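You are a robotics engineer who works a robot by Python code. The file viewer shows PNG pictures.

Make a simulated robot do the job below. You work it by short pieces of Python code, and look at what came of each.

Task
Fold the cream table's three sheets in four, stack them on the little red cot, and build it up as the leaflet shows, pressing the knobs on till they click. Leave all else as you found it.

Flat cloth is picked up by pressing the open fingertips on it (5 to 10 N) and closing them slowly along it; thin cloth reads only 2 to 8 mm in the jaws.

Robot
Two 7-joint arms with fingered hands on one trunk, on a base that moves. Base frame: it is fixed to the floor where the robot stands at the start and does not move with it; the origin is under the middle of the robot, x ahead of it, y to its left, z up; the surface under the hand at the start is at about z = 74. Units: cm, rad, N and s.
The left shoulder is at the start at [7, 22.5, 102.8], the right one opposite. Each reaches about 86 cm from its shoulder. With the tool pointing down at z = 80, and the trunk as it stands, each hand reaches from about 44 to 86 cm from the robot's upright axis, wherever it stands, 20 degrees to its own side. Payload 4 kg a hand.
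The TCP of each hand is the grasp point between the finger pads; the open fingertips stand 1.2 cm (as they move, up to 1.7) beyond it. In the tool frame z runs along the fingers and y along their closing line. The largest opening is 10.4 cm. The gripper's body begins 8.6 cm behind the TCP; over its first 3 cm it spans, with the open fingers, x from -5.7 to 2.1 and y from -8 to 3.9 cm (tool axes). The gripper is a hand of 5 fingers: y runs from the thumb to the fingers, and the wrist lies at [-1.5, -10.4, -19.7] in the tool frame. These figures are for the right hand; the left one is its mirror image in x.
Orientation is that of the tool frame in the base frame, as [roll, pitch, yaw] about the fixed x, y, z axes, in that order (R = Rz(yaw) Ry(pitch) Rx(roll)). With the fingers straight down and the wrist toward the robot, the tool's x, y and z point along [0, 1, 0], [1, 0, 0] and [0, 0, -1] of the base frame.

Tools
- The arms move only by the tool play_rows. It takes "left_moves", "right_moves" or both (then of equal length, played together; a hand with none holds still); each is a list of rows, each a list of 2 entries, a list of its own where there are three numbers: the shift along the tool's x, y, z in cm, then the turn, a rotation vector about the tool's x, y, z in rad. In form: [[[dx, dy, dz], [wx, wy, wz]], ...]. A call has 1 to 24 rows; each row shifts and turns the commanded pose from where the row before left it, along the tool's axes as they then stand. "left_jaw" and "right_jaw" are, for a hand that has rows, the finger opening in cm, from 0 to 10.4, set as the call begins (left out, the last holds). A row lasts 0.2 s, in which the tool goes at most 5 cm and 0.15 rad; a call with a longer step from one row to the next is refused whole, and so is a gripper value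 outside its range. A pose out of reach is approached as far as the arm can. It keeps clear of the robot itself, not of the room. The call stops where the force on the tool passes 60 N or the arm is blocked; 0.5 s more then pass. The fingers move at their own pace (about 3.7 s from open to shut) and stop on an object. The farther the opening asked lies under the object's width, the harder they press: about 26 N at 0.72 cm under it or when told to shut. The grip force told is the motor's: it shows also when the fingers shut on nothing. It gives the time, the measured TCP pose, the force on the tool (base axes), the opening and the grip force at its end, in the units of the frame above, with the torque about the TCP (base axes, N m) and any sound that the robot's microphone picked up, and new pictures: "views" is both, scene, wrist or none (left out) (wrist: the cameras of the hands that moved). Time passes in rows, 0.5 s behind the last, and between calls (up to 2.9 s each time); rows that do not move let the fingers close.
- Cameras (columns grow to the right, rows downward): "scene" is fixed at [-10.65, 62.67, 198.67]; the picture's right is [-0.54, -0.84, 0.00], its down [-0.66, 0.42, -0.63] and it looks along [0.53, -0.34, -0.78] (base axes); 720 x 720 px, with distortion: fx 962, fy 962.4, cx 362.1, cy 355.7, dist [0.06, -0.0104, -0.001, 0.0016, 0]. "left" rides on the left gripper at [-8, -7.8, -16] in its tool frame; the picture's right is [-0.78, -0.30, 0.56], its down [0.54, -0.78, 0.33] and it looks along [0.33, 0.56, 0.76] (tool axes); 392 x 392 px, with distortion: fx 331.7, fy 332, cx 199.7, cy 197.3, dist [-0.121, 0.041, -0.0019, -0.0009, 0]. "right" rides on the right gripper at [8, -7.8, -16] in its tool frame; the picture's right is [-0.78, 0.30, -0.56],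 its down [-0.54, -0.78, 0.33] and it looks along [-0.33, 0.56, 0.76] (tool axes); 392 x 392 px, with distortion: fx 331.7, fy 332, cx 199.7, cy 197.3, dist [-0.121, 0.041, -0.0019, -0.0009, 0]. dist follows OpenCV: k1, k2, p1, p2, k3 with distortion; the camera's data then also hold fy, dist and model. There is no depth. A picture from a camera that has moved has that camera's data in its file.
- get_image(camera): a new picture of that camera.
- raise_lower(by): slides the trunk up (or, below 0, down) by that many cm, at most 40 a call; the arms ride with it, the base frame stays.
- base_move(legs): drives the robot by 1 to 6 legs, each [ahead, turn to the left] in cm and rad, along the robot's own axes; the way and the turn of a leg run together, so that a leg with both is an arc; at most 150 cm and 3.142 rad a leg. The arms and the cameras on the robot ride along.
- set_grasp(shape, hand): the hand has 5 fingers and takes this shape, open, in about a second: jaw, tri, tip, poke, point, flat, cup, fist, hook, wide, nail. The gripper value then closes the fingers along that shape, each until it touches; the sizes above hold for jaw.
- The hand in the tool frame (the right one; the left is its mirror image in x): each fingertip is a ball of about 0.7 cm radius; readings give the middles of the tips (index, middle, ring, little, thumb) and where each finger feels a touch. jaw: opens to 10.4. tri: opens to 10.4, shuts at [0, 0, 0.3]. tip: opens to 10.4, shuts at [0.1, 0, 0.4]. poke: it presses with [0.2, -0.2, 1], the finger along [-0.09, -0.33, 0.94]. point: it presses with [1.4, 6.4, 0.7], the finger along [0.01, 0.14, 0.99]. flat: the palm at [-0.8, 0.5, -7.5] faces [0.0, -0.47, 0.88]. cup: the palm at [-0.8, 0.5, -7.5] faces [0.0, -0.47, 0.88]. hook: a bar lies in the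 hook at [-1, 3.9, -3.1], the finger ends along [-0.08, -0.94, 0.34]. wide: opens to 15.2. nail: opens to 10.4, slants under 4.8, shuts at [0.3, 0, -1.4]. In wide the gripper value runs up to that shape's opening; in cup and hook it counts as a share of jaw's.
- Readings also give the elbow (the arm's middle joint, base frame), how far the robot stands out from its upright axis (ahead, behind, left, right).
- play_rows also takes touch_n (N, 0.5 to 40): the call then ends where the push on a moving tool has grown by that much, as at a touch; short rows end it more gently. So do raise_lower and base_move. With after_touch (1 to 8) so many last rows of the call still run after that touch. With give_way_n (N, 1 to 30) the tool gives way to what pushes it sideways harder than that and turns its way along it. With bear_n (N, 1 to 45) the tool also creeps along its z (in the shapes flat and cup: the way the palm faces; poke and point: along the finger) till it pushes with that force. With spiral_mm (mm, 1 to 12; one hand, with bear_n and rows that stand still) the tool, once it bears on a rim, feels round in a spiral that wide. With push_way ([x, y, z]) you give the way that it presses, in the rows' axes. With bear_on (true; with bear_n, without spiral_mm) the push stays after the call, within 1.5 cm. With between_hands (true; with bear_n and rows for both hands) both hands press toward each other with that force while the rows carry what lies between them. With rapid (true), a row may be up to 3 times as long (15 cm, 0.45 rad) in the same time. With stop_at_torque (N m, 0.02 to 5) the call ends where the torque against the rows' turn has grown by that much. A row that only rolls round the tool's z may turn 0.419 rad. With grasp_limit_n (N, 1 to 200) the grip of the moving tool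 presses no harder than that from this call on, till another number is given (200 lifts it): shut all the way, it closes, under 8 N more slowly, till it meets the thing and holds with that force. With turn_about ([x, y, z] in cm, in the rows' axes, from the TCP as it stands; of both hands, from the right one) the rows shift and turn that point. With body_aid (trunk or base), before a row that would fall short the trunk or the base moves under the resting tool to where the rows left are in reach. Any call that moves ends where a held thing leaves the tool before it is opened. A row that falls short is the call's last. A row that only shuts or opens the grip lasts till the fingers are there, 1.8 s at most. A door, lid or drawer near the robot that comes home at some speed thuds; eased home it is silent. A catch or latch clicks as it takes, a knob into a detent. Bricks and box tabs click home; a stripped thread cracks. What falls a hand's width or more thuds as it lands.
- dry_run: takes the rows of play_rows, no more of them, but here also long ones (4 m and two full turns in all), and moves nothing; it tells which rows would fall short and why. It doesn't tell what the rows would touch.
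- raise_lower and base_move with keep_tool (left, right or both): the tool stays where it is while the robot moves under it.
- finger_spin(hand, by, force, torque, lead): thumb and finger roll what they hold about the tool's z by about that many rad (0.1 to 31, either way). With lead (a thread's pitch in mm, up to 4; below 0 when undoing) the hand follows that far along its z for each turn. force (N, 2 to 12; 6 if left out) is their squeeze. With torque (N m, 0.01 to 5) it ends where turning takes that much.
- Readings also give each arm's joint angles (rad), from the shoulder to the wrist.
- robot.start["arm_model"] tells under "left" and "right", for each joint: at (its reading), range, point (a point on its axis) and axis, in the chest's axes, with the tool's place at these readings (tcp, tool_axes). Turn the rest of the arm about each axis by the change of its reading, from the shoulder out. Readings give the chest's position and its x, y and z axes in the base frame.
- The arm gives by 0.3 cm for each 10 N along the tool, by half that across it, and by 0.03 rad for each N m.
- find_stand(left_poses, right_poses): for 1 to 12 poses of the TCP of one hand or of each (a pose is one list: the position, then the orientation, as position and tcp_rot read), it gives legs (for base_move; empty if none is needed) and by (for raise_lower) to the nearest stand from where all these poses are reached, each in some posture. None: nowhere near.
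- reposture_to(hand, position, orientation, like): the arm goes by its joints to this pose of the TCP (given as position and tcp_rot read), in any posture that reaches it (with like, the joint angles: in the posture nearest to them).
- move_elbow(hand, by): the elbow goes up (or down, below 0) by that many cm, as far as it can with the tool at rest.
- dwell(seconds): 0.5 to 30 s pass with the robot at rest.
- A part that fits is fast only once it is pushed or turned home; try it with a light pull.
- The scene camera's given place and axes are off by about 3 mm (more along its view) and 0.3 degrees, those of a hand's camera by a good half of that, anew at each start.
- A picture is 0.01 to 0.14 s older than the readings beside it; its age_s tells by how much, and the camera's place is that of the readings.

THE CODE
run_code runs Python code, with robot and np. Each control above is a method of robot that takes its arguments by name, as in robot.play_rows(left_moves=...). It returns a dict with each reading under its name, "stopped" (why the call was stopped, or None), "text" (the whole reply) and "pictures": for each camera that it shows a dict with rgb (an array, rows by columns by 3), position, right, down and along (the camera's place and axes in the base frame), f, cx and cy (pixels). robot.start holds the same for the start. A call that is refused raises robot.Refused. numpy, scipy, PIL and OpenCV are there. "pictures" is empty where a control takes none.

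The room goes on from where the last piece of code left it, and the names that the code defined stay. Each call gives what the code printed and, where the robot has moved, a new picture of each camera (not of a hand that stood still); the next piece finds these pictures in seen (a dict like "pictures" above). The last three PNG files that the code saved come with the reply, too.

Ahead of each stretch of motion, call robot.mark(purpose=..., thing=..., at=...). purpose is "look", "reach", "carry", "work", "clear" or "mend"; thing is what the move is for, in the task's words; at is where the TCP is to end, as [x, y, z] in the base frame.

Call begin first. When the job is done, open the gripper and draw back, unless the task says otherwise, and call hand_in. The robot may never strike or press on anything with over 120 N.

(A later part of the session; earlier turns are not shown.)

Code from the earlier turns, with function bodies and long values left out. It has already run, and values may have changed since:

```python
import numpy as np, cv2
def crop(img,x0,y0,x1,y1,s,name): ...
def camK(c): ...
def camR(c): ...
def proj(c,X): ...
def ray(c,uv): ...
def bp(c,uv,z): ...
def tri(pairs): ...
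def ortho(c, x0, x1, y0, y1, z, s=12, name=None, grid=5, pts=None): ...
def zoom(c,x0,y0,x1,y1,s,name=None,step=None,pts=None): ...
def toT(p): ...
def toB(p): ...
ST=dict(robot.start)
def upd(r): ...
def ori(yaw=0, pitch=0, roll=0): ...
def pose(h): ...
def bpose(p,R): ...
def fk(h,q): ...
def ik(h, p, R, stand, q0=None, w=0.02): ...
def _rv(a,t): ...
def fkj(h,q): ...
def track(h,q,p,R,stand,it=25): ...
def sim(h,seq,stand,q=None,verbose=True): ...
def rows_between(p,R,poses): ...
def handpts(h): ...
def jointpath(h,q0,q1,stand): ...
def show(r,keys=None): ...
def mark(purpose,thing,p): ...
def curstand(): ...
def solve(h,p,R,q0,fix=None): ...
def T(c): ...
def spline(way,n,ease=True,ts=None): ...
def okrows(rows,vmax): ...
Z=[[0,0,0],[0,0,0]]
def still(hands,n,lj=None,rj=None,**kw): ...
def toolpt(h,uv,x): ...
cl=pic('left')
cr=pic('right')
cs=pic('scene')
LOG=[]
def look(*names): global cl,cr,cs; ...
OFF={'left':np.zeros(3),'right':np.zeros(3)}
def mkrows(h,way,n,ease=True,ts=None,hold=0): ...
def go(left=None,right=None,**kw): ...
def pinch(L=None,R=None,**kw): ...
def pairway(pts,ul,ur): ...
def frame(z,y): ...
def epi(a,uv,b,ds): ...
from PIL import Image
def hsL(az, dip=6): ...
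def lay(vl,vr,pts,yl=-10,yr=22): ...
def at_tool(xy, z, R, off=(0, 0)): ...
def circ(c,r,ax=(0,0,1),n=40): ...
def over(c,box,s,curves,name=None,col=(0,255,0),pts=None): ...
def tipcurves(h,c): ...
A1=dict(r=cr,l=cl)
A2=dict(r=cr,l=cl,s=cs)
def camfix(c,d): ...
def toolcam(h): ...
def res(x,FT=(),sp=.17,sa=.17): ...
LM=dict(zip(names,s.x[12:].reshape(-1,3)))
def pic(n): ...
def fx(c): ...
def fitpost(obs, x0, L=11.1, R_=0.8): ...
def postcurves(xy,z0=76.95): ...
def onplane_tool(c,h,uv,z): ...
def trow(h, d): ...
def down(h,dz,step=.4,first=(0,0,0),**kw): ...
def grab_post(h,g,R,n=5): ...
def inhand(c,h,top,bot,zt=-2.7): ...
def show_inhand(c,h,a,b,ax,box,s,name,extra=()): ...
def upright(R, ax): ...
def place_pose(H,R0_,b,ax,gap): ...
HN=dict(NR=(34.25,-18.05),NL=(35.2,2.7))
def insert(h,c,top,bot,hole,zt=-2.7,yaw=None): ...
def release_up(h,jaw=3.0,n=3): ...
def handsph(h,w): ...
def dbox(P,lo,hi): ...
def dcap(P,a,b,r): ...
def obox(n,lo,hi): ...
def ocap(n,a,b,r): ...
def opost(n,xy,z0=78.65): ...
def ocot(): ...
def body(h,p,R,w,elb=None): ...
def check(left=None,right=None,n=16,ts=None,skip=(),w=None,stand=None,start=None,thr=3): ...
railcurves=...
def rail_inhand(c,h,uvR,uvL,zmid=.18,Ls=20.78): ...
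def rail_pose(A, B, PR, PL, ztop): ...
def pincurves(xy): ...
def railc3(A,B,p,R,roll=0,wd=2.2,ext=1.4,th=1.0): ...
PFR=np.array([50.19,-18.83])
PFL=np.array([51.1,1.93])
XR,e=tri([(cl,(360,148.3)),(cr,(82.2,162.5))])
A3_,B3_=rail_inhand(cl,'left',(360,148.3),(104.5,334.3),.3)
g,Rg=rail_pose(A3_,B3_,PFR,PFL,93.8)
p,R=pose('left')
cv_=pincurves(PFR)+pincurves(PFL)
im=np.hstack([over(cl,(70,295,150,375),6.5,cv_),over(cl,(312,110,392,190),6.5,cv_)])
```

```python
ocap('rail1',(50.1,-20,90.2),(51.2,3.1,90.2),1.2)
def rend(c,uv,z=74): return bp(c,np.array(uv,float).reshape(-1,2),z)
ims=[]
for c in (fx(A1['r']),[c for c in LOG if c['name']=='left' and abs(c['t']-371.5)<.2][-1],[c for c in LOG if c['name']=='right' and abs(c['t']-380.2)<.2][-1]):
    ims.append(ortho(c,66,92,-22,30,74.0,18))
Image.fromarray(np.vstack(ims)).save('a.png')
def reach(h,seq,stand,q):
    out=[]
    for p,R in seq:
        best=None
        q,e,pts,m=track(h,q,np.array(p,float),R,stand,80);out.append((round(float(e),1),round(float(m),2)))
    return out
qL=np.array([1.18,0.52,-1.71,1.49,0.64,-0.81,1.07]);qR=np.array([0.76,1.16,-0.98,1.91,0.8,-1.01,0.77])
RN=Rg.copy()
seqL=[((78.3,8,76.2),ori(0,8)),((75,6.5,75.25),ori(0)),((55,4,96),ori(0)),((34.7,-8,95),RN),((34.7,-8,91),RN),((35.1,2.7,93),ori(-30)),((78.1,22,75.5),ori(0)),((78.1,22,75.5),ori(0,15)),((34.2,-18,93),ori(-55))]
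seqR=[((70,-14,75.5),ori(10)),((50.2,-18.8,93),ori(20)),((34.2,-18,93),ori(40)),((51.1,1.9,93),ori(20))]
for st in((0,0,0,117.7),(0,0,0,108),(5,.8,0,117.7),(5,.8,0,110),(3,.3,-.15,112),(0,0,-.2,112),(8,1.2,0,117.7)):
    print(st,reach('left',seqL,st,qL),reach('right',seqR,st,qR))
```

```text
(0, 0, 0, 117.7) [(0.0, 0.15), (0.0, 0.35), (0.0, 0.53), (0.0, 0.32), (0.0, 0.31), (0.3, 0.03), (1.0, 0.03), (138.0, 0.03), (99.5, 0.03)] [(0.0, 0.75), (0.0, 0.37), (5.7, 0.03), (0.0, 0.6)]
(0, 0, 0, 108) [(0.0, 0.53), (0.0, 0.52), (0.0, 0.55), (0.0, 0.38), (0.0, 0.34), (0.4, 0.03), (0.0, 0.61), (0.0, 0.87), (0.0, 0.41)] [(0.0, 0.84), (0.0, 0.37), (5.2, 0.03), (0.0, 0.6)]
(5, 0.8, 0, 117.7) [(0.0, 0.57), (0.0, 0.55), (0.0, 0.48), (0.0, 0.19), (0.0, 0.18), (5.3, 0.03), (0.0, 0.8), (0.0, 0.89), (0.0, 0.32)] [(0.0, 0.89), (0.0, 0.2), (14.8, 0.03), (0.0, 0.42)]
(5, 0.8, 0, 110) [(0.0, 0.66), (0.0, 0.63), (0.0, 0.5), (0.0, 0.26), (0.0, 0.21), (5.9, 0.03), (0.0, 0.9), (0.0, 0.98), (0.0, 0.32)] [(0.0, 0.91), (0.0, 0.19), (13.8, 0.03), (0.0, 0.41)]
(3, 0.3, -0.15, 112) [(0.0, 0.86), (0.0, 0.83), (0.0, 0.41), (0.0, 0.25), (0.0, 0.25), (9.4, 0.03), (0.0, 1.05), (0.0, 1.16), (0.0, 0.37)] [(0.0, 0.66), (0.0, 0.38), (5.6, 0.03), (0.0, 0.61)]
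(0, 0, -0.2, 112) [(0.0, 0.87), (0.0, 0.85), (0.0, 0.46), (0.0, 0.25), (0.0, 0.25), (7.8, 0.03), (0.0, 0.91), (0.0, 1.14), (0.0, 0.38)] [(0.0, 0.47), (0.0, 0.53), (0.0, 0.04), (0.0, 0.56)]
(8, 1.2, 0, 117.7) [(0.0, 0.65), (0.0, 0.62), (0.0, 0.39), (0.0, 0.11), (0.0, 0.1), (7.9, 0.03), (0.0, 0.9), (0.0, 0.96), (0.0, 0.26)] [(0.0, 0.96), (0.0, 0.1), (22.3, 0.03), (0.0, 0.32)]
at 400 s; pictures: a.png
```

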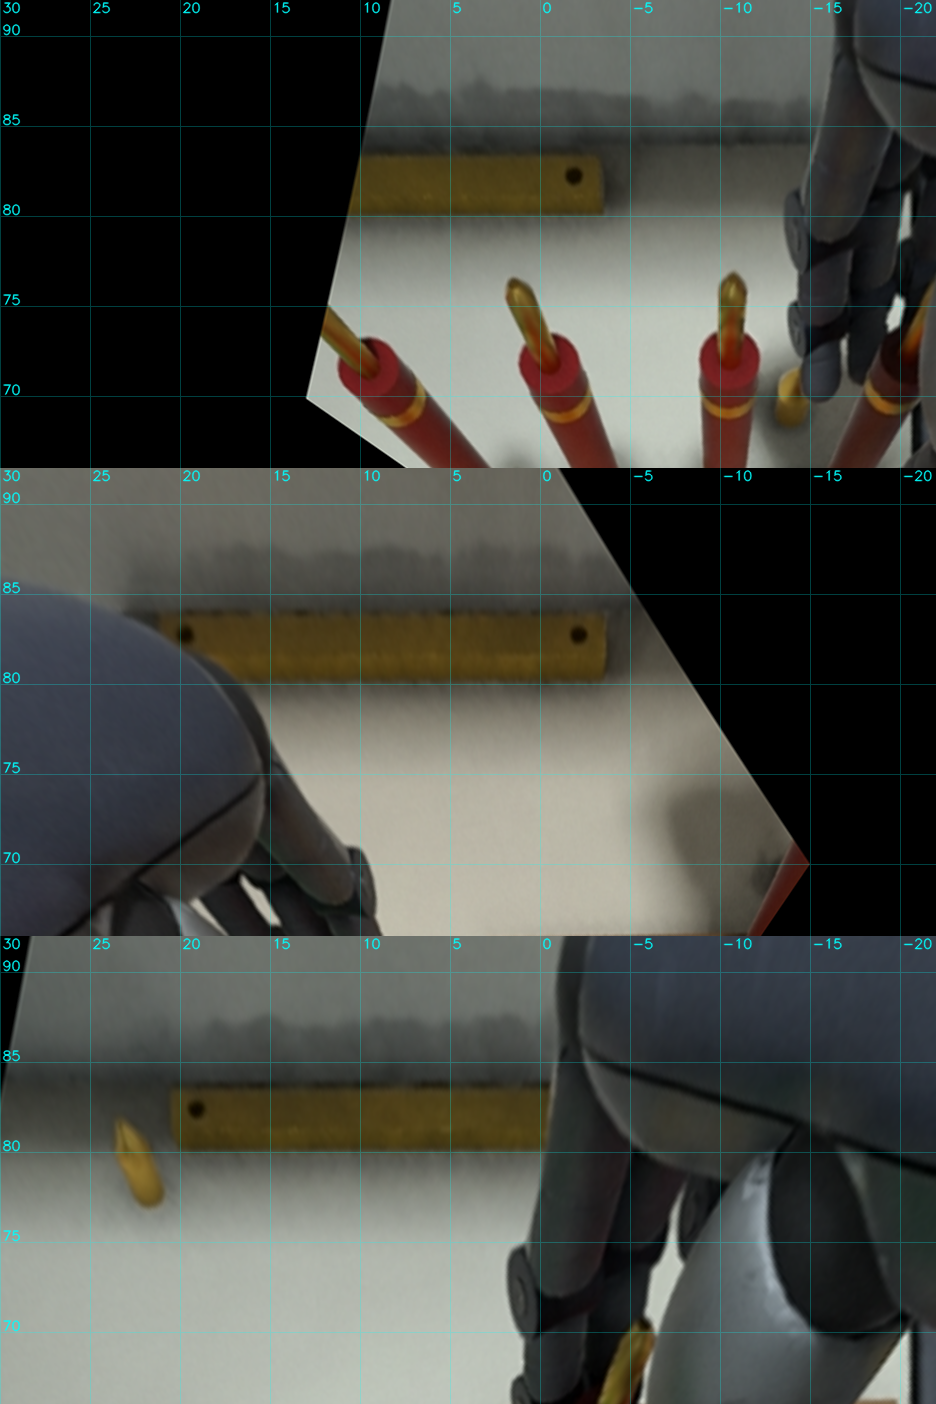

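```python
def reach(h,seq,stand,q0):
    out=[]
    for p,R in seq:
        best=(99,0)
        for q in (q0,np.array([1.3,.3,-1.5,1.8,1,-1.1,.7]) if h=='left' else np.array([.7,1.3,-.9,2.1,1,-1,.5])):
            q,e,pts,m=track(h,q,np.array(p,float),R,stand,80)
            if (round(e,1),-m)<(best[0],-best[1]): best=(round(float(e),1),round(float(m),2))
        out.append(best)
    return out
seqL=[((78.3,8,76.2),ori(0,8)),((75,6.5,75.25),ori(0)),((34.7,-8,95.5),RN),((34.7,-8,91),RN),((35.1,2.7,95),ori(-70)),((78.1,22,75.5),ori(0)),((78.1,22,75.5),ori(-20,0)),((34.2,-18,95),ori(-55)),((51.1,1.9,95),ori(-30))]
seqR=[((70,-14,75.5),ori(10)),((50.2,-18.8,95),ori(20)),((34.2,-18,95),ori(70)),((51.1,1.9,95),ori(20)),((35.1,2.7,95),ori(50)),((61,9.4,75.5),ori(30))]
for st in((0,0,-.1,117.7),(0,0,-.2,117.7),(2.5,.3,-.1,117.7),(2.5,.3,0,117.7),(0,0,0,111)):
    print(st,reach('left',seqL,st,qL),'\n    ',reach('right',seqR,st,qR))
```

```text
(0, 0, -0.1, 117.7) [(0.0, 0.6), (0.0, 0.6), (0.0, 0.32), (0.0, 0.34), (0.0, 0.06), (0.0, 0.52), (0.0, 0.25), (0.0, 0.46), (0.0, 0.45)] 
     [(0.0, 0.59), (0.0, 0.45), (0.0, 0.15), (0.0, 0.65), (0.0, 0.22), (0.0, 0.29)]
(0, 0, -0.2, 117.7) [(0.0, 0.8), (0.0, 0.8), (0.0, 0.25), (0.0, 0.27), (2.2, 0.03), (0.0, 0.74), (0.0, 0.6), (0.0, 0.38), (0.0, 0.36)] 
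     [(0.0, 0.4), (0.0, 0.54), (0.0, 0.23), (0.0, 0.55), (0.0, 0.3), (0.0, 0.13)]
(2.5, 0.3, -0.1, 117.7) [(0.0, 0.69), (0.0, 0.68), (0.0, 0.29), (0.0, 0.31), (2.0, 0.03), (0.0, 0.78), (0.0, 0.66), (0.0, 0.42), (0.0, 0.36)] 
     [(0.0, 0.67), (0.0, 0.36), (0.0, 0.07), (0.0, 0.59), (0.0, 0.15), (0.0, 0.35)]
(2.5, 0.3, 0, 117.7) [(0.0, 0.49), (0.0, 0.49), (0.0, 0.26), (0.0, 0.25), (0.0, 0.06), (0.0, 0.56), (0.0, 0.35), (0.0, 0.37), (0.0, 0.45)] 
     [(0.0, 0.82), (0.0, 0.28), (1.5, 0.03), (0.0, 0.5), (0.0, 0.07), (0.0, 0.49)]
(0, 0, 0, 111) [(0.0, 0.49), (0.0, 0.49), (0.0, 0.36), (0.0, 0.33), (0.0, 0.14), (0.0, 0.51), (0.0, 0.24), (0.0, 0.41), (0.0, 0.54)] 
     [(0.0, 0.82), (0.0, 0.37), (0.0, 0.08), (0.0, 0.59), (0.0, 0.15), (0.0, 0.49)]
at 400 s; pictures: none, as the robot has not moved
```

```python
pl,Rl=pose('left')
wl=[(pl+[0,0.3,3],Rl),((51.5,-4,96.5),ori(-4,2)),((54,7,96.5),ori(-2,4))]
check(wl,None,9,w={'left':3.4},skip=('rail1',))
t=go(left=wl,n=9,dry=True)
if 'every row' in t:
    mark('clear','first rail',wl[-1][0])
    upd(robot.play_rows(left_moves=[Z]*3,left_jaw=3.3))
    go(left=wl,n=9,quiet=True)
    mark('reach','second rail (turn the base)',wl[-1][0])
    r=show(robot.base_move(legs=[[0,-0.443]],keep_tool='both'))
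    print(curstand())
    look('left','right','scene')
    over(cl,(0,0,392,392),2.5,railcurves(LM['fL'],LM['fR'],wd=2.2,ext=1.4)+[circ((61.58,-15.19,76.96),.5),circ((61.35,-.2,76.96),.5)],'l.png')
```

```text
clear: {'hands': (4.9, 'camera/camera', 1)} err {'left': np.float64(0.0), 'right': np.float64(0.0)} margin {'left': np.float64(0.11), 'right': np.float64(0.22)}
dry n=9: every row is in reach
t=408.9 stopped=None
 left p=[54.12  6.82 96.52] z=[ 0.07  0.   -1.  ] y=[ 1.   -0.05  0.07] w=3.15 grip=0.0 F=[-0.33 -1.16  0.5 ] q=[ 1.38  0.77 -1.43  2.12  0.75 -1.54  1.41]
 right p=[ 48.83 -28.15 100.15] z=[ 0. -0. -1.] y=[0.91 0.41 0.  ] w=3.00 grip=0.1 F=[-0.65 -2.   -0.4 ] q=[ 0.95  0.94 -0.7   2.02  1.19 -1.4   0.29]
 base [-0.12, -0.25, 0.227] chest z 117.6
(np.float64(0.03513052152276364), np.float64(0.008114583016929492), -0.13399999999999998, np.float64(117.56))
at 409 s; pictures: scene, left, l.png
```

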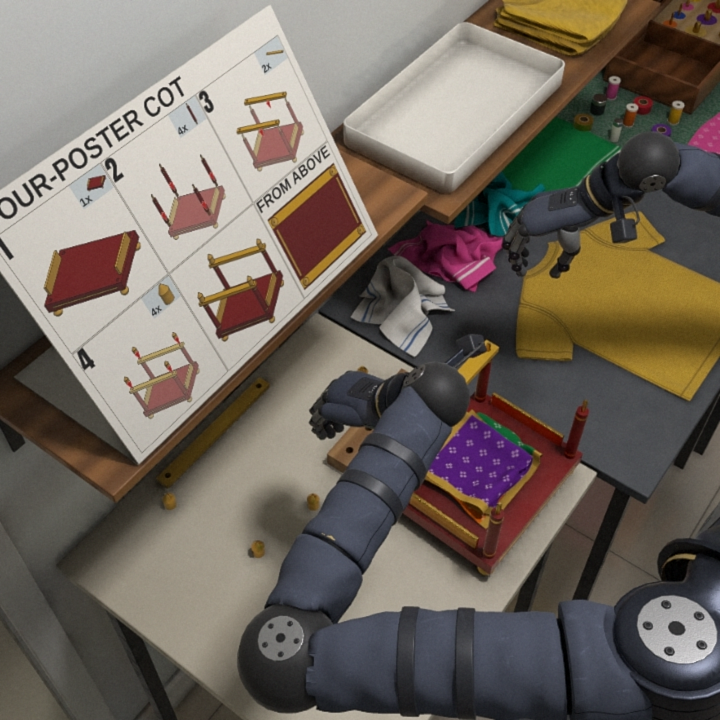

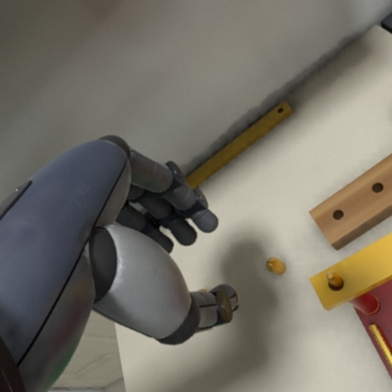

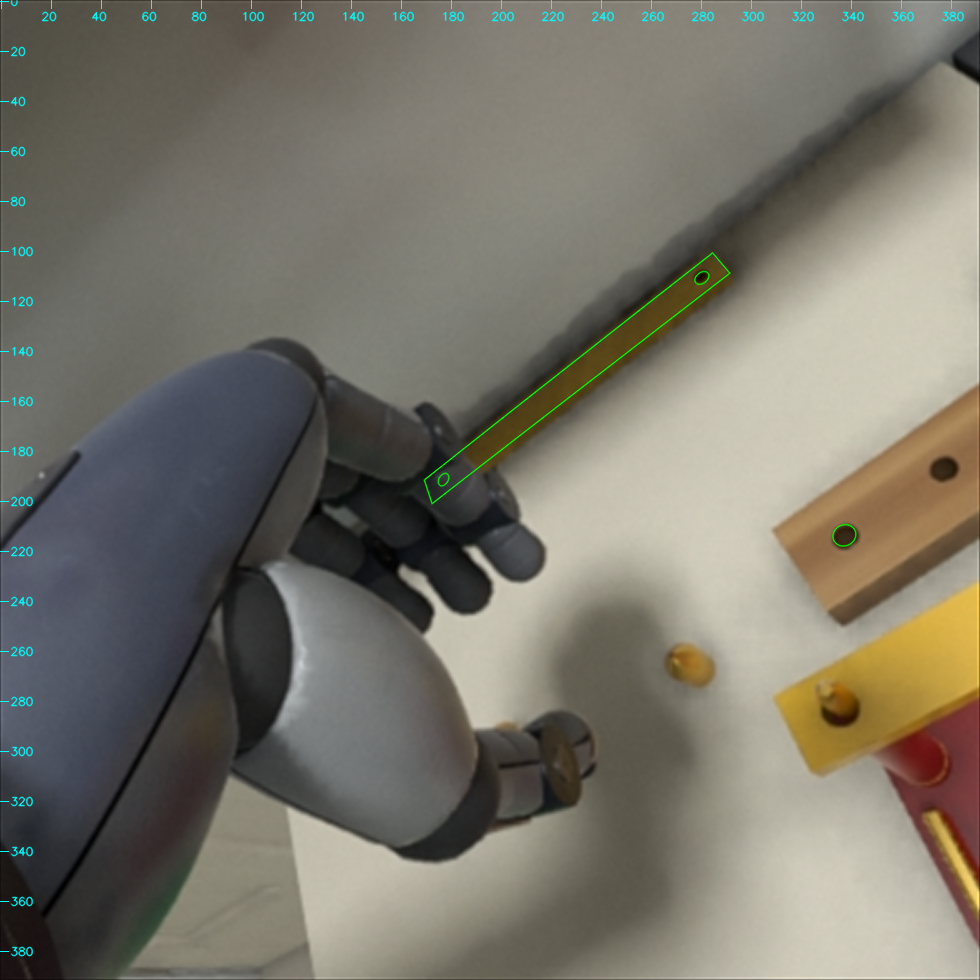

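```python
RD=ori(0,8);g=np.array([78.45,7.95,76.5])
wl=[((63,7.6,89.5),ori(-1,6)),((74.5,7.95,80.5),RD),(g+[-.4,0,1.2],RD),(g,RD)]
check(wl,None,14)
t=go(left=wl,n=14,dry=True)
if 'every row' in t:
    mark('reach','second rail',g)
    r=go(left=wl,n=15,hold=1)
    look('left')
    over(cl,(60,100,392,392),3,railcurves(LM['fL'],LM['fR'],wd=2.2,ext=1.4)+tipcurves('left',cl),'l.png')
```

```text
clear: {'l:wall': (1.0, 'finger', 13), 'hands': (19.5, 'camera/camera', 0)} err {'left': np.float64(0.0), 'right': np.float64(0.0)} margin {'left': np.float64(0.43), 'right': np.float64(0.5)}
dry n=14: every row is in reach
t=412.4 stopped=None
 left p=[78.42  7.94 76.49] z=[ 0.14 -0.   -0.99] y=[0.99 0.   0.14] w=3.15 grip=0.1 F=[0.16 0.15 1.1 ] q=[ 1.16  0.28 -1.5   0.74  0.64 -0.69  1.03]
 right p=[ 48.83 -28.15 100.15] z=[ 0. -0. -1.] y=[0.91 0.41 0.  ] w=3.00 grip=0.1 F=[-0.51 -1.63 -0.5 ] q=[ 0.95  0.95 -0.7   2.02  1.19 -1.4   0.29]
  | left joints allow a turn about the tool's z of: [0.349, -0.698]
 base [-0.12, -0.25, 0.227] chest z 117.6
at 412 s; pictures: scene, left, l.png
```

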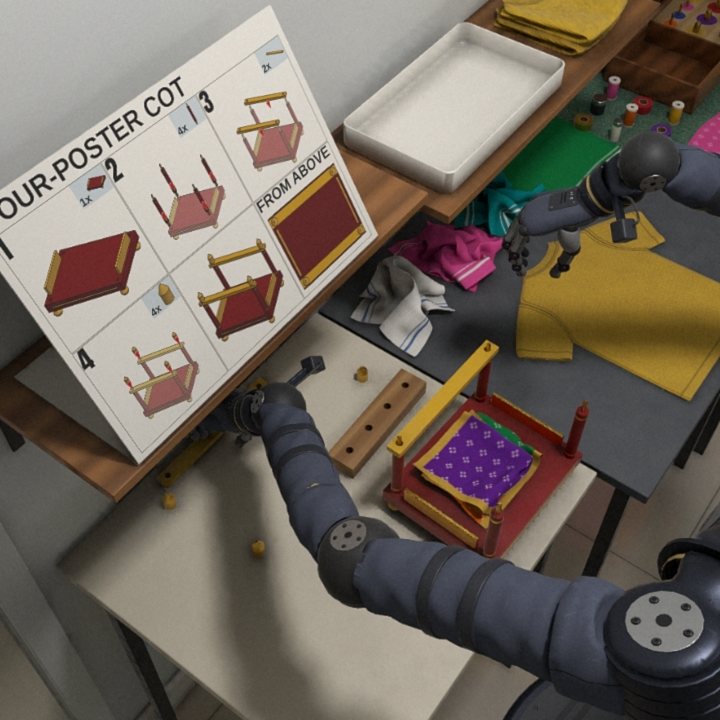

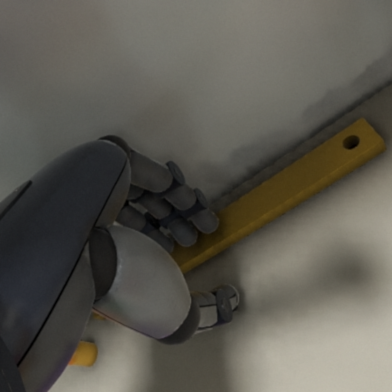

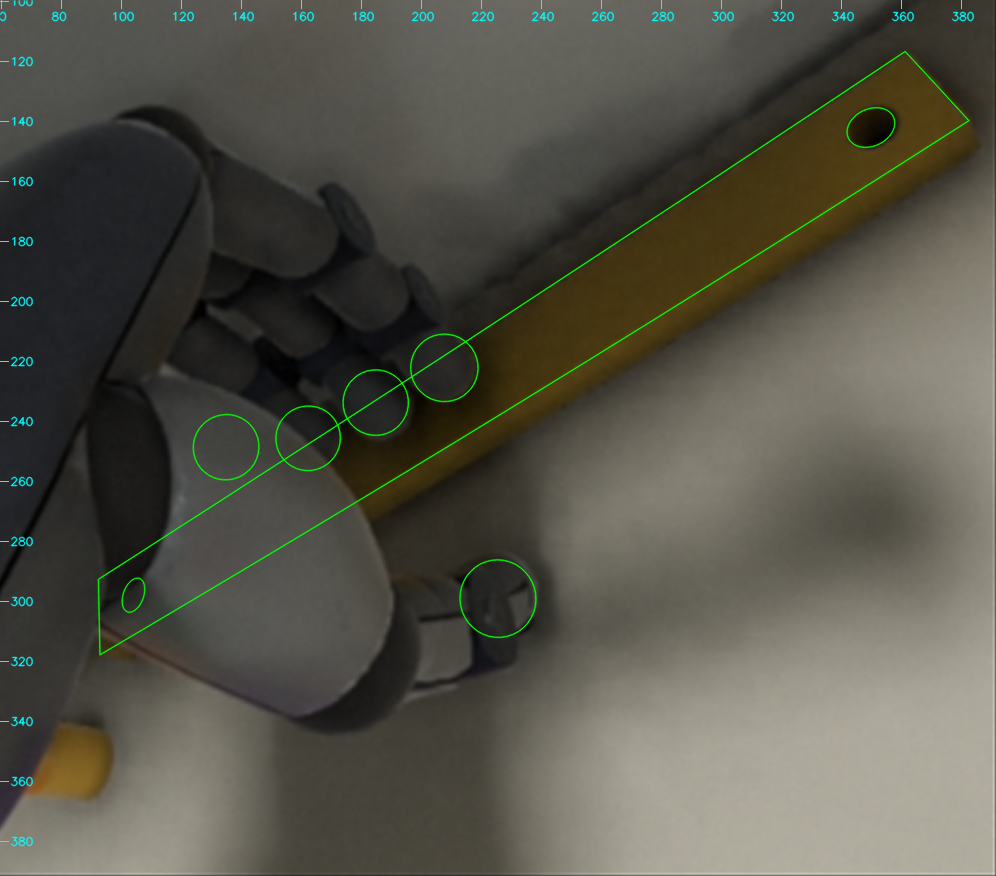

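```python
mark('work','second rail, drawn off the wall',(72.4,6,75.9))
rows=[trow('left',(0,0,-.45))]+[Z]*3+[trow('left',d) for d in((-.3,-.3,0),(-.6,-.5,0),(-.9,-.5,0),(-1.1,-.3,0),(-1.2,-.1,0),(-1.0,0,0),(-.6,0,0),(-.3,0,0))]
r=show(robot.play_rows(left_moves=rows,bear_n=5))
look('left','scene')
zoom(cl,60,100,392,392,3,'l.png');ortho(cs,62,88,-12,28,75.1,22,'b.png')
```

```text
t=415.3 stopped=None
 left p=[72.62  6.15 75.93] z=[ 0.15 -0.   -0.99] y=[0.99 0.   0.15] w=3.18 grip=0.0 F=[ 2.22 -2.33  7.4 ] q=[ 1.1   0.41 -1.5   1.11  0.43 -0.87  1.27]
 right p=[ 48.75 -28.18 100.17] z=[ 0. -0. -1.] y=[0.91 0.41 0.  ] w=3.00 grip=0.1 F=[-0.45 -1.75 -0.5 ] q=[ 0.95  0.95 -0.7   2.02  1.19 -1.39  0.29]
  | left_touch: [[-0.87, 2.46, 1.35], [0.85, 2.08, 1.14], -, -, -]
  | left joints allow a turn about the tool's z of: [0.524, -1.047]
 base [-0.12, -0.25, 0.227] chest z 117.6
at 415 s; pictures: scene, left, l.png, b.png
```

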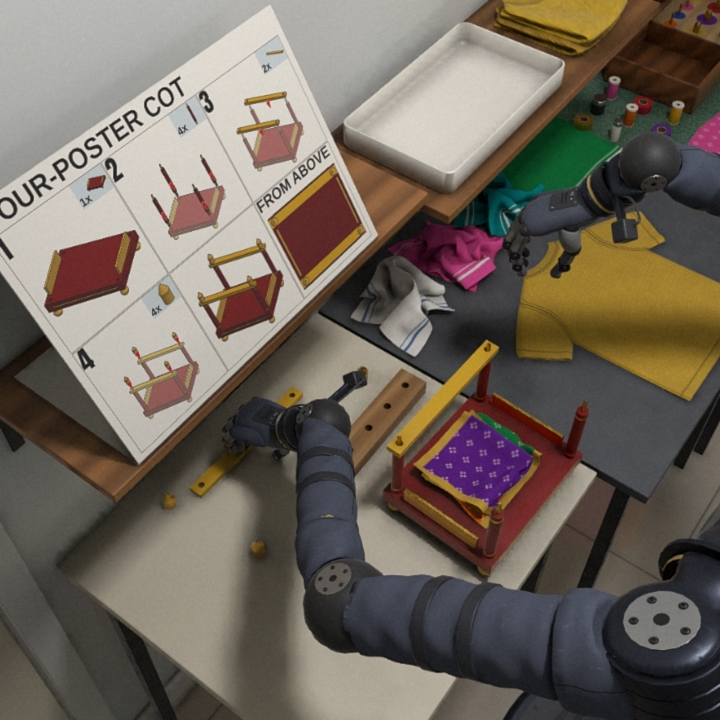

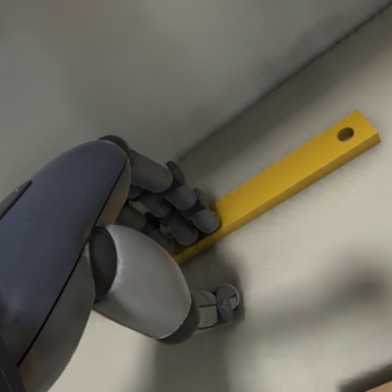

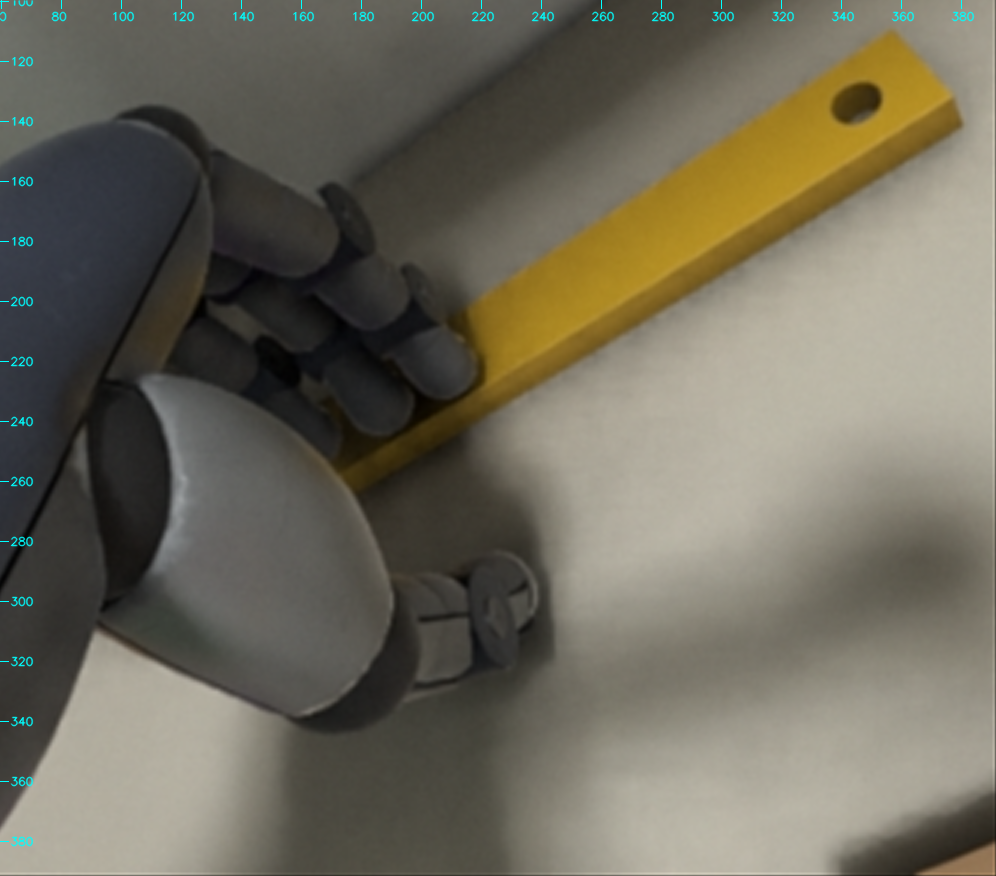

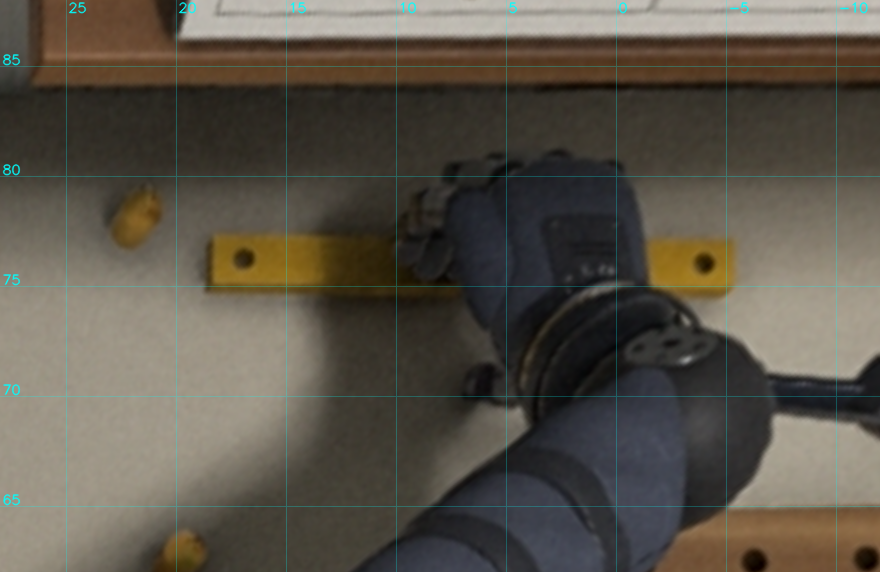

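```python
hR=bp(cl,np.array([(345,134)]),75.1)[0];hL=hR+np.array([.2,20.78,0]);print(hR)
mid=(hR+hL)/2;RL0=ori(-.5);gL=np.array([mid[0]+.05,mid[1]-.1,75.2])
pl,Rl=pose('left');OFF['left']=np.array([0,0,-.3])
wl=[(pl+[.3,0,1.1],ori(0,6)),(gL+[-.3,0,1.8],ori(-.4,1.5)),(gL,RL0)]
check(wl,None,7,w={'left':3.6})
mark('reach','second rail, its middle',gL)
go(left=wl,n=7,lj=3.6)
r=still(['left'],5,lj=0,grasp_limit_n=14);print(ST['left_fingertips'])
look('left')
over(cl,(40,110,392,392),2.8,railcurves(hL,hR,wd=2.2,ext=1.4),'l.png')
```

```text
[75.49 -4.   75.1 ]
clear: {'hands': (24.2, 'camera/finger', 1)} err {'left': np.float64(0.0), 'right': np.float64(0.0)} margin {'left': np.float64(0.63), 'right': np.float64(0.49)}
t=417.2 stopped=None
 left p=[75.57  6.37 75.26] z=[-0.01  0.   -1.  ] y=[ 1.   -0.01 -0.01] w=3.63 grip=0.0 F=[-0.82  0.1   4.4 ] q=[ 1.15  0.25 -1.45  0.73  0.78 -0.8   0.88]
 right p=[ 48.77 -28.16 100.18] z=[ 0. -0. -1.] y=[0.91 0.41 0.  ] w=3.00 grip=0.1 F=[-0.63 -2.22 -0.6 ] q=[ 0.95  0.95 -0.7   2.02  1.19 -1.39  0.29]
  | left_touch: [[-1.07, 2.45, 1.2], [0.65, 2.28, 1.23], -, -, [-0.29, -2.86, 1.24]]
  | left joints allow a turn about the tool's z of: [0.349, -0.524]
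 base [-0.12, -0.25, 0.227] chest z 117.6
t=419.4 stopped=None
 left p=[75.61  6.41 75.3 ] z=[-0.  0. -1.] y=[ 1.   -0.01 -0.  ] w=1.48 grip=13.5 F=[-0.38 -0.71  5.6 ] q=[ 1.15  0.26 -1.45  0.73  0.78 -0.8   0.88]
 right p=[ 48.75 -28.17 100.18] z=[ 0. -0. -1.] y=[0.91 0.41 0.  ] w=3.00 grip=0.0 F=[-0.66 -2.32 -0.6 ] q=[ 0.95  0.95 -0.7   2.02  1.19 -1.4   0.29]
  | left_mean force: [0.8, -0.36, 5.27]
  | left_touch: [[-0.63, 1.11, 0.65], [1.15, 0.8, 0.27], [2.73, 0.69, 0.24], -, [-0.1, -1.28, 0.32]]
  | right_mean force: [0.23, -2.38, -0.57]
  | left joints allow a turn about the tool's z of: [0.349, -0.524]
 base [-0.12, -0.25, 0.227] chest z 117.6
[[-0.69, 1.41, 0.39], [1.1, 1.46, 0.34], [2.71, 1.16, 0.05], [4.29, 0.93, -1.12], [-0.12, -1.89, 0.27]]
at 419 s; pictures: scene, left, l.png
```

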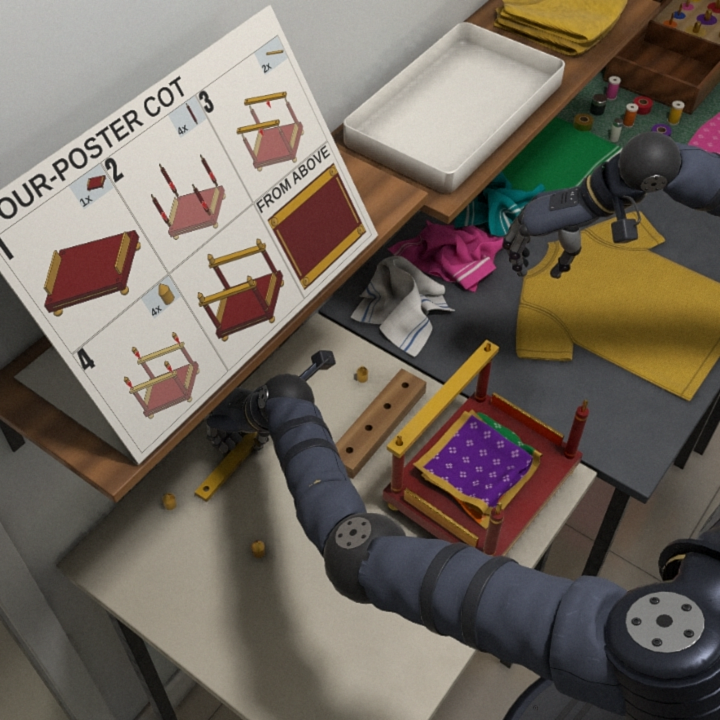

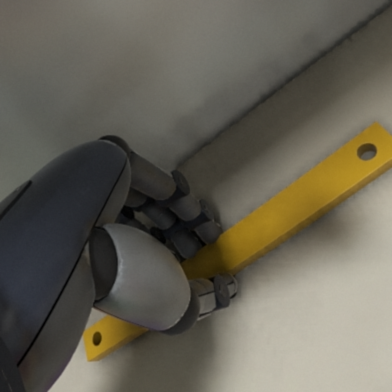

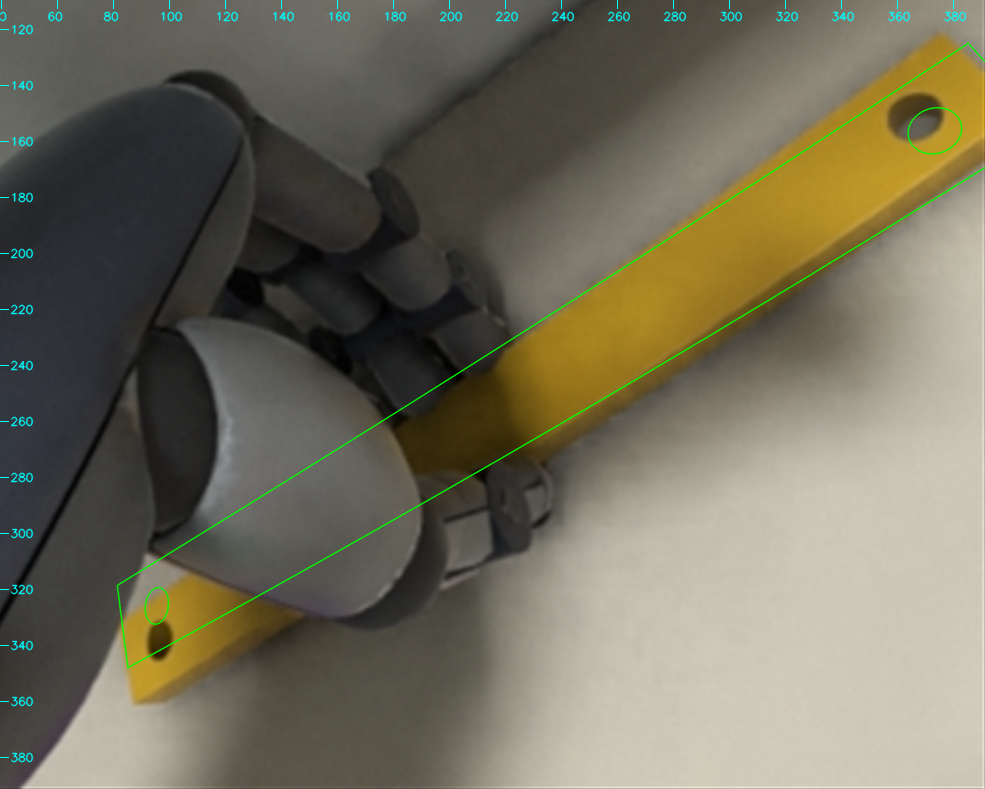

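```python
A4_,B4_=rail_inhand(cl,'left',(366.5,151.3),(96.5,338),.2)
Ae=np.array([A4_[0]+.04,.25,-.55]);Be=np.array([B4_[0],-.65,1.15])
PNR=HN['NR'];PNL=HN['NL']
g,Rg=rail_pose(Ae,Be,PNR,PNL,94.5);print(g)
pl,Rl=pose('left');OFF['left']=np.array([0,0,-.2])
wl=[(pl+[-.2,0,3],Rl),((69,6.8,86),ori(-2,0,2)),((59,5.5,95.8),ori(-4,0,4)),((47,-1,97.2),Rg),(g+[1.2,.6,1],Rg),(g,Rg)]
ts=[0,2.5,6,10,13.5,17.5,19.5]
check(wl,None,22,ts)
t=go(left=wl,n=22,ts=ts,dry=True)
if 'every row' in t:
    mark('carry','second rail onto the near posts',g)
    r=go(left=wl,n=22,ts=ts,hold=2,vmax=4.6);print(ST['left_fingertips'])
    look('left','scene')
    p,R=pose('left');cv_=pincurves(PNR)+pincurves(PNL)+railc3(Ae,Be,p,R)
    im=np.hstack([over(cl,(80,295,160,375),6.5,cv_),over(cl,(312,120,392,200),6.5,cv_)]);Image.fromarray(im).save('l.png')
```

```text
holes in hand [-10.3    0.45   0.16] [10.43 -0.93  0.24]
[34.87 -7.79 94.79]
clear: {'l:shelf': (2.4, 'wrist', 7), 'hands': (7.6, 'camera/camera', 15)} err {'left': np.float64(0.0), 'right': np.float64(0.0)} margin {'left': np.float64(0.29), 'right': np.float64(0.49)}
dry n=26: every row is in reach
t=424.3 stopped=None
 left p=[34.93 -7.92 94.9 ] z=[-0.    0.08 -1.  ] y=[ 1.   -0.09 -0.01] w=1.33 grip=14.0 F=[ 0.28 -0.11  1.  ] q=[ 1.68  0.08 -1.75  2.22  1.07 -1.8   2.15]
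 right p=[ 48.83 -28.17 100.14] z=[ 0. -0. -1.] y=[0.91 0.41 0.  ] w=3.00 grip=0.1 F=[-0.41 -1.66 -1.8 ] q=[ 0.94  0.94 -0.7   2.02  1.18 -1.39  0.28]
  | left_mean force: [0.27, -0.02, 0.94]
  | left_touch: [[-0.58, 1.01, 0.42], [1.09, 0.84, 0.52], [3.01, 0.79, 0.75], -, [0.04, -1.19, 0.34]]
  | right_mean force: [0.26, -1.61, -1.82]
  | left joints allow a turn about the tool's z of: [4.887, -1.047]
 base [-0.12, -0.25, 0.227] chest z 117.7
[[-0.61, 1.43, 0.48], [1.09, 1.4, 0.36], [2.69, 1.01, -0.02], [4.29, 0.93, -1.12], [-0.1, -1.64, 0.27]]
at 424 s; pictures: scene, left, l.png
```

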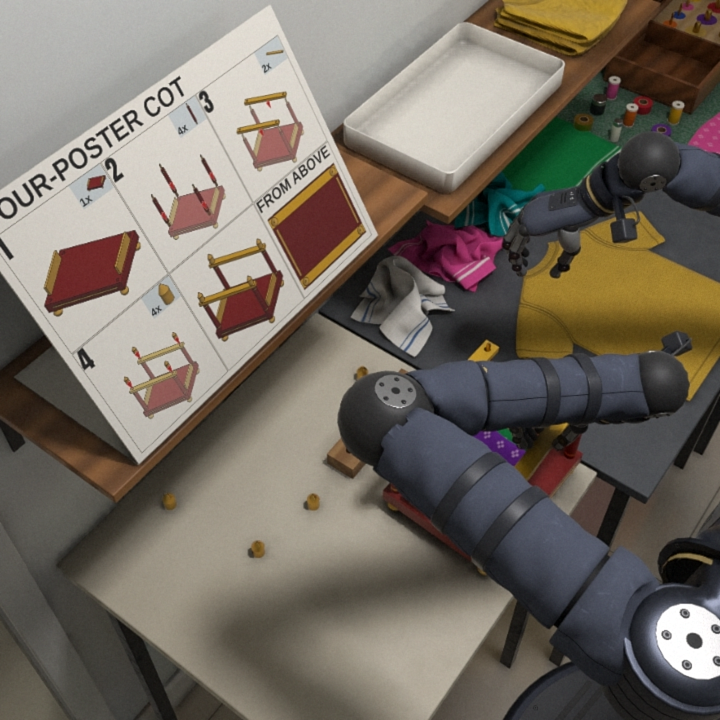

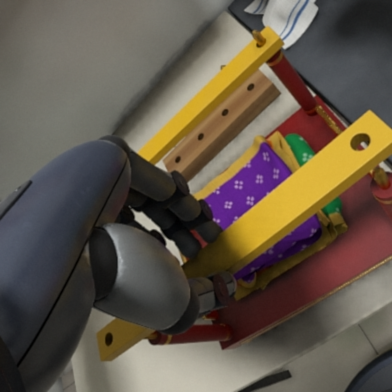

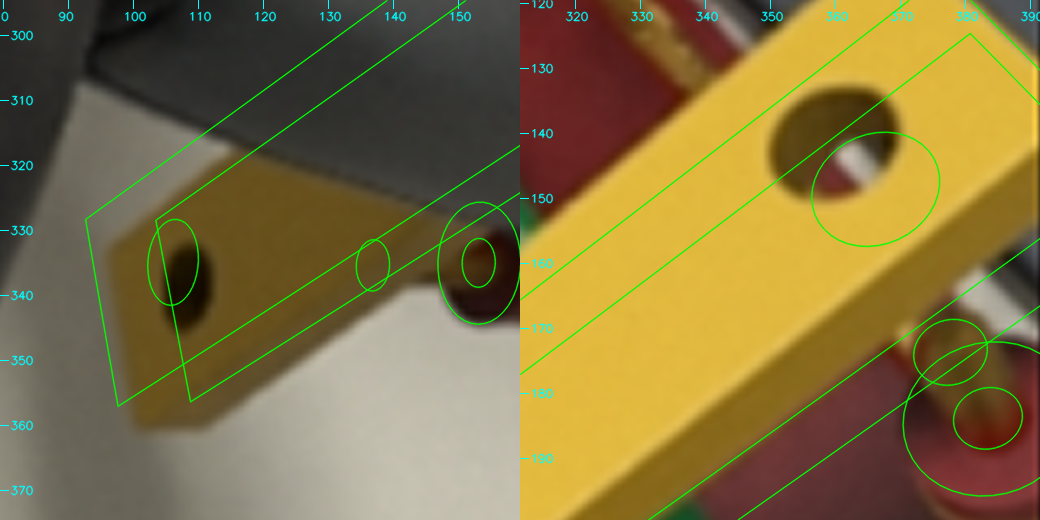

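```python
look('left')
A5_,B5_=rail_inhand(cl,'left',(359.8,141.5),(108.3,338.7),.3)
p,R=pose('left');print(p+R@A5_,p+R@B5_)
cv_=pincurves(PNR)+pincurves(PNL)+railc3(A5_,B5_,p,R)
im=np.hstack([over(cl,(85,300,165,380),6.5,cv_),over(cl,(312,105,392,185),6.5,cv_)]);Image.fromarray(im).save('l.png')
over(cl,(170,200,290,320),7,cv_+tipcurves('left',cl),'a.png')
print(bp(cl,np.array([(384,184.5),(153.5,335.3)]),89.7))
```

```text
holes in hand [-10.22   0.69  -0.68] [10.4  -0.95  1.28]
[ 34.74 -18.18  94.78] [34.87  2.6  94.44]
[[ 34.15 -18.04  89.7 ]
 [ 35.09   2.68  89.7 ]]
at 424 s; pictures: l.png, a.png
```

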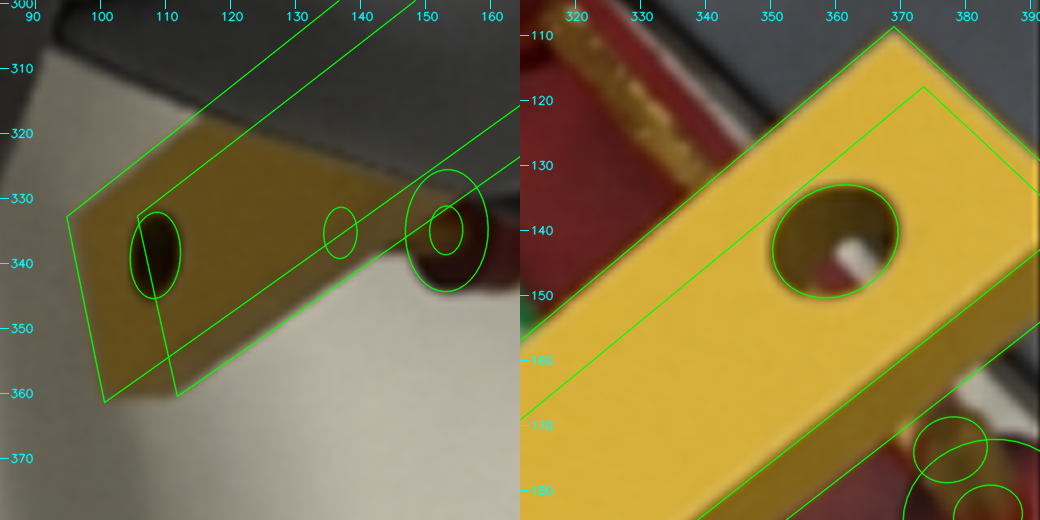

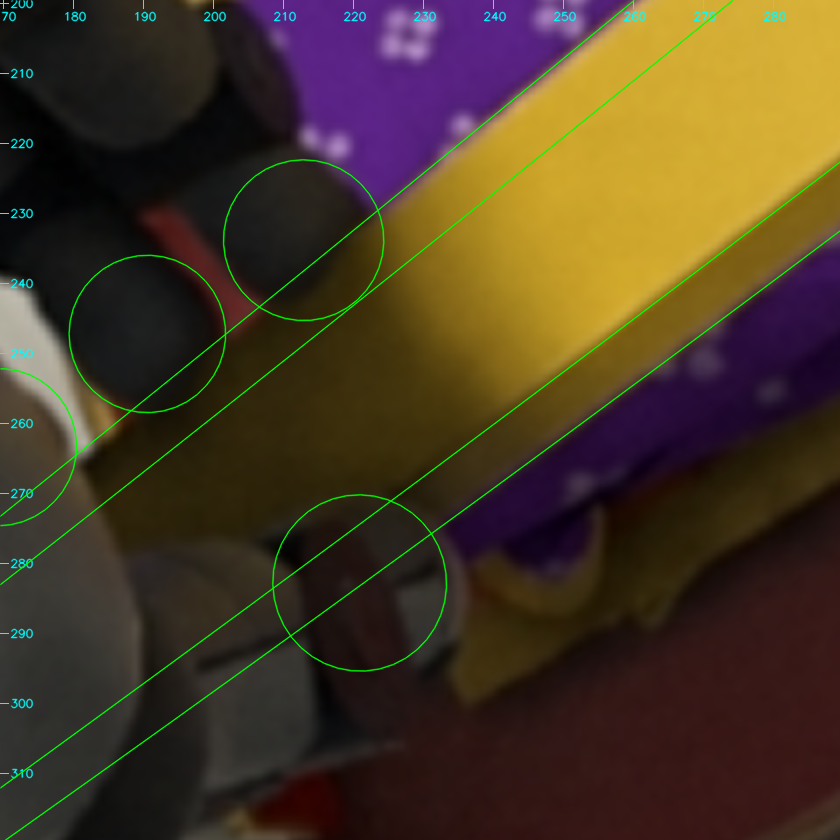

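```python
PNR=np.array([34.17,-18.04]);PNL=np.array([35.11,2.69])
g,Rg=rail_pose(A5_,B5_,PNR,PNL,93.6);print(g,Rg[:,2])
mark('work','second rail onto the pins',g)
r=go(left=[(g,Rg)],n=4,hold=2)
look('left')
p,R=pose('left');cv_=railc3(A5_,B5_,p,R)+pincurves(PNR)+pincurves(PNL)
print(p+R@A5_,p+R@B5_)
im=np.hstack([over(cl,(85,300,165,380),6.5,cv_),over(cl,(312,110,392,190),6.5,cv_)]);Image.fromarray(im).save('l.png')
```

```text
[34.76 -7.81 93.89] [ 0.    0.09 -1.  ]
t=425.6 stopped=None
 left p=[34.79 -7.77 93.87] z=[ 0.   0.1 -1. ] y=[ 0.99 -0.12 -0.01] w=1.37 grip=14.2 F=[ 0.01 -0.54 -0.4 ] q=[ 1.67  0.07 -1.78  2.22  1.04 -1.78  2.12]
 right p=[ 48.83 -28.17 100.14] z=[ 0. -0. -1.] y=[0.91 0.41 0.  ] w=3.00 grip=0.0 F=[-0.28 -1.6  -1.9 ] q=[ 0.94  0.94 -0.7   2.02  1.18 -1.39  0.28]
  | left_mean force: [0.33, -0.46, -0.35]
  | left_touch: [[-0.66, 1.01, 0.48], [0.97, 0.92, 0.55], [3.03, 0.78, 0.72], -, [-0.06, -1.22, 0.29]]
  | right_mean force: [0.28, -1.65, -1.85]
  | left joints allow a turn about the tool's z of: [4.712, -1.047]
 base [-0.12, -0.25, 0.227] chest z 117.7
[ 34.2  -18.01  93.54] [35.14  2.75 93.63]
at 426 s; pictures: scene, left, l.png
```

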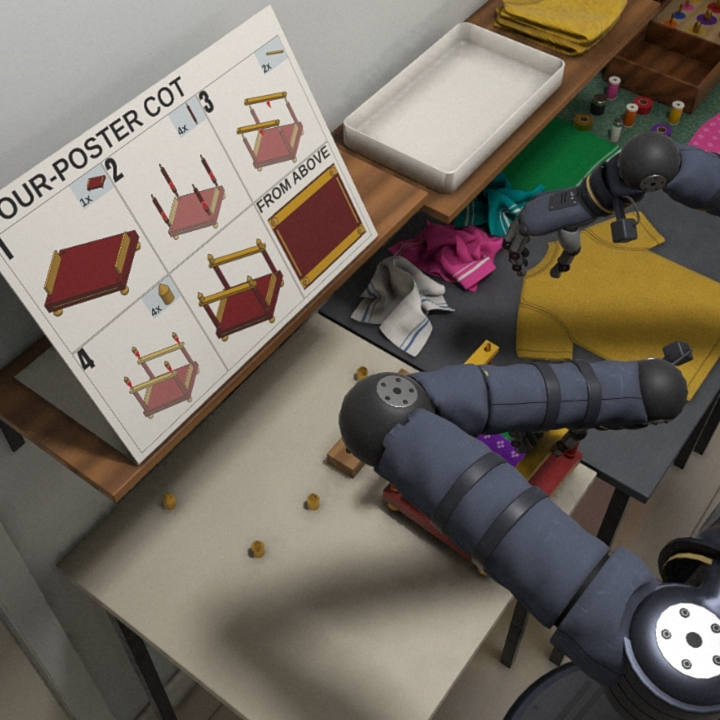

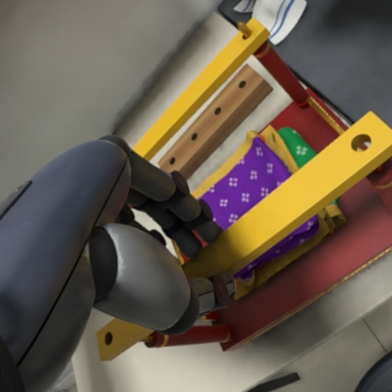

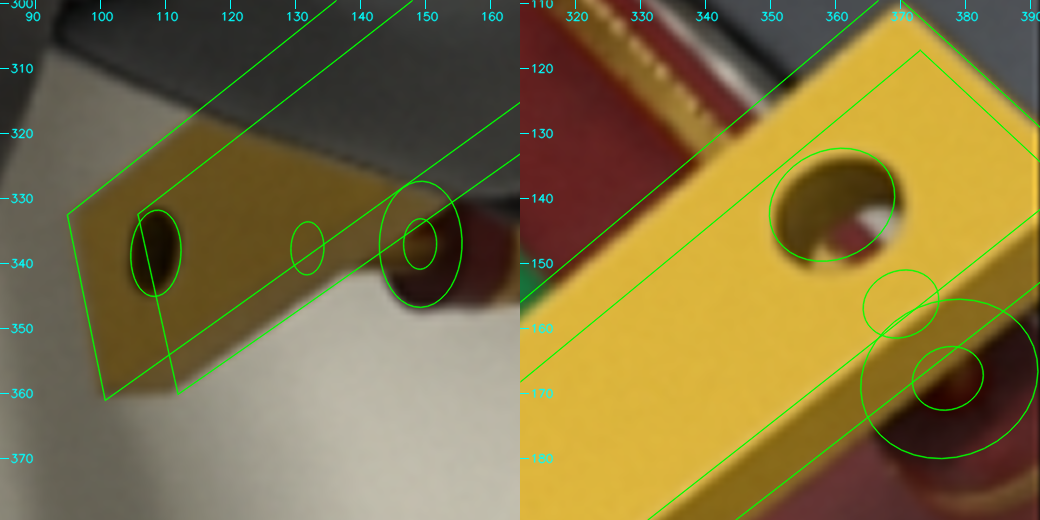

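```python
mark('work','second rail onto the pins',pose('left')[0]-[0,0,2.9])
r=down('left',3.1,.39,first=(0,-.03,-.2),touch_n=5)
look('left','scene')
p,R=pose('left');cv_=pincurves(PNR)+pincurves(PNL)
print(p+R@A5_,p+R@B5_)
im=np.hstack([over(cl,(75,300,155,380),6.5,cv_),over(cl,(312,110,392,190),6.5,cv_)]);Image.fromarray(im).save('l.png')
```

```text
t=428.1 stopped=stopped in row 9 (left hand): the force on the tool changed by as much as was asked; the commanded pose now lies on the row's line, as far along as the tool got
 left p=[34.74 -7.78 90.97] z=[ 0.01  0.1  -1.  ] y=[ 0.99 -0.12 -0.01] w=1.37 grip=13.8 F=[ 1.44 -0.44  1.2 ] q=[ 1.61  0.06 -1.84  2.2   0.97 -1.76  2.15]
 right p=[ 48.83 -28.16 100.13] z=[ 0. -0. -1.] y=[0.91 0.41 0.  ] w=3.00 grip=0.0 F=[-0.73 -1.65 -0.9 ] q=[ 0.94  0.94 -0.7   2.02  1.18 -1.39  0.28]
  | left_touch: [[-0.55, 1.07, 0.45], [0.94, 0.91, 0.4], [2.92, 0.72, 0.75], -, [-0.01, -1.21, 0.24]]
  | left joints allow a turn about the tool's z of: [1.571, -0.873]
  | stopped in row 9 (left hand): the force on the tool changed by as much as was asked; the commanded pose now lies on the row's line, as far along as the tool got
 base [-0.12, -0.25, 0.227] chest z 117.7
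[[-0.58, 1.38, 0.52], [0.99, 1.47, 0.3], [2.76, 0.89, 0.02], [4.29, 0.93, -1.12], [-0.1, -1.64, 0.27]]
[ 34.16 -18.02  90.64] [35.09  2.73 90.72]
at 428 s; pictures: scene, left, l.png
```

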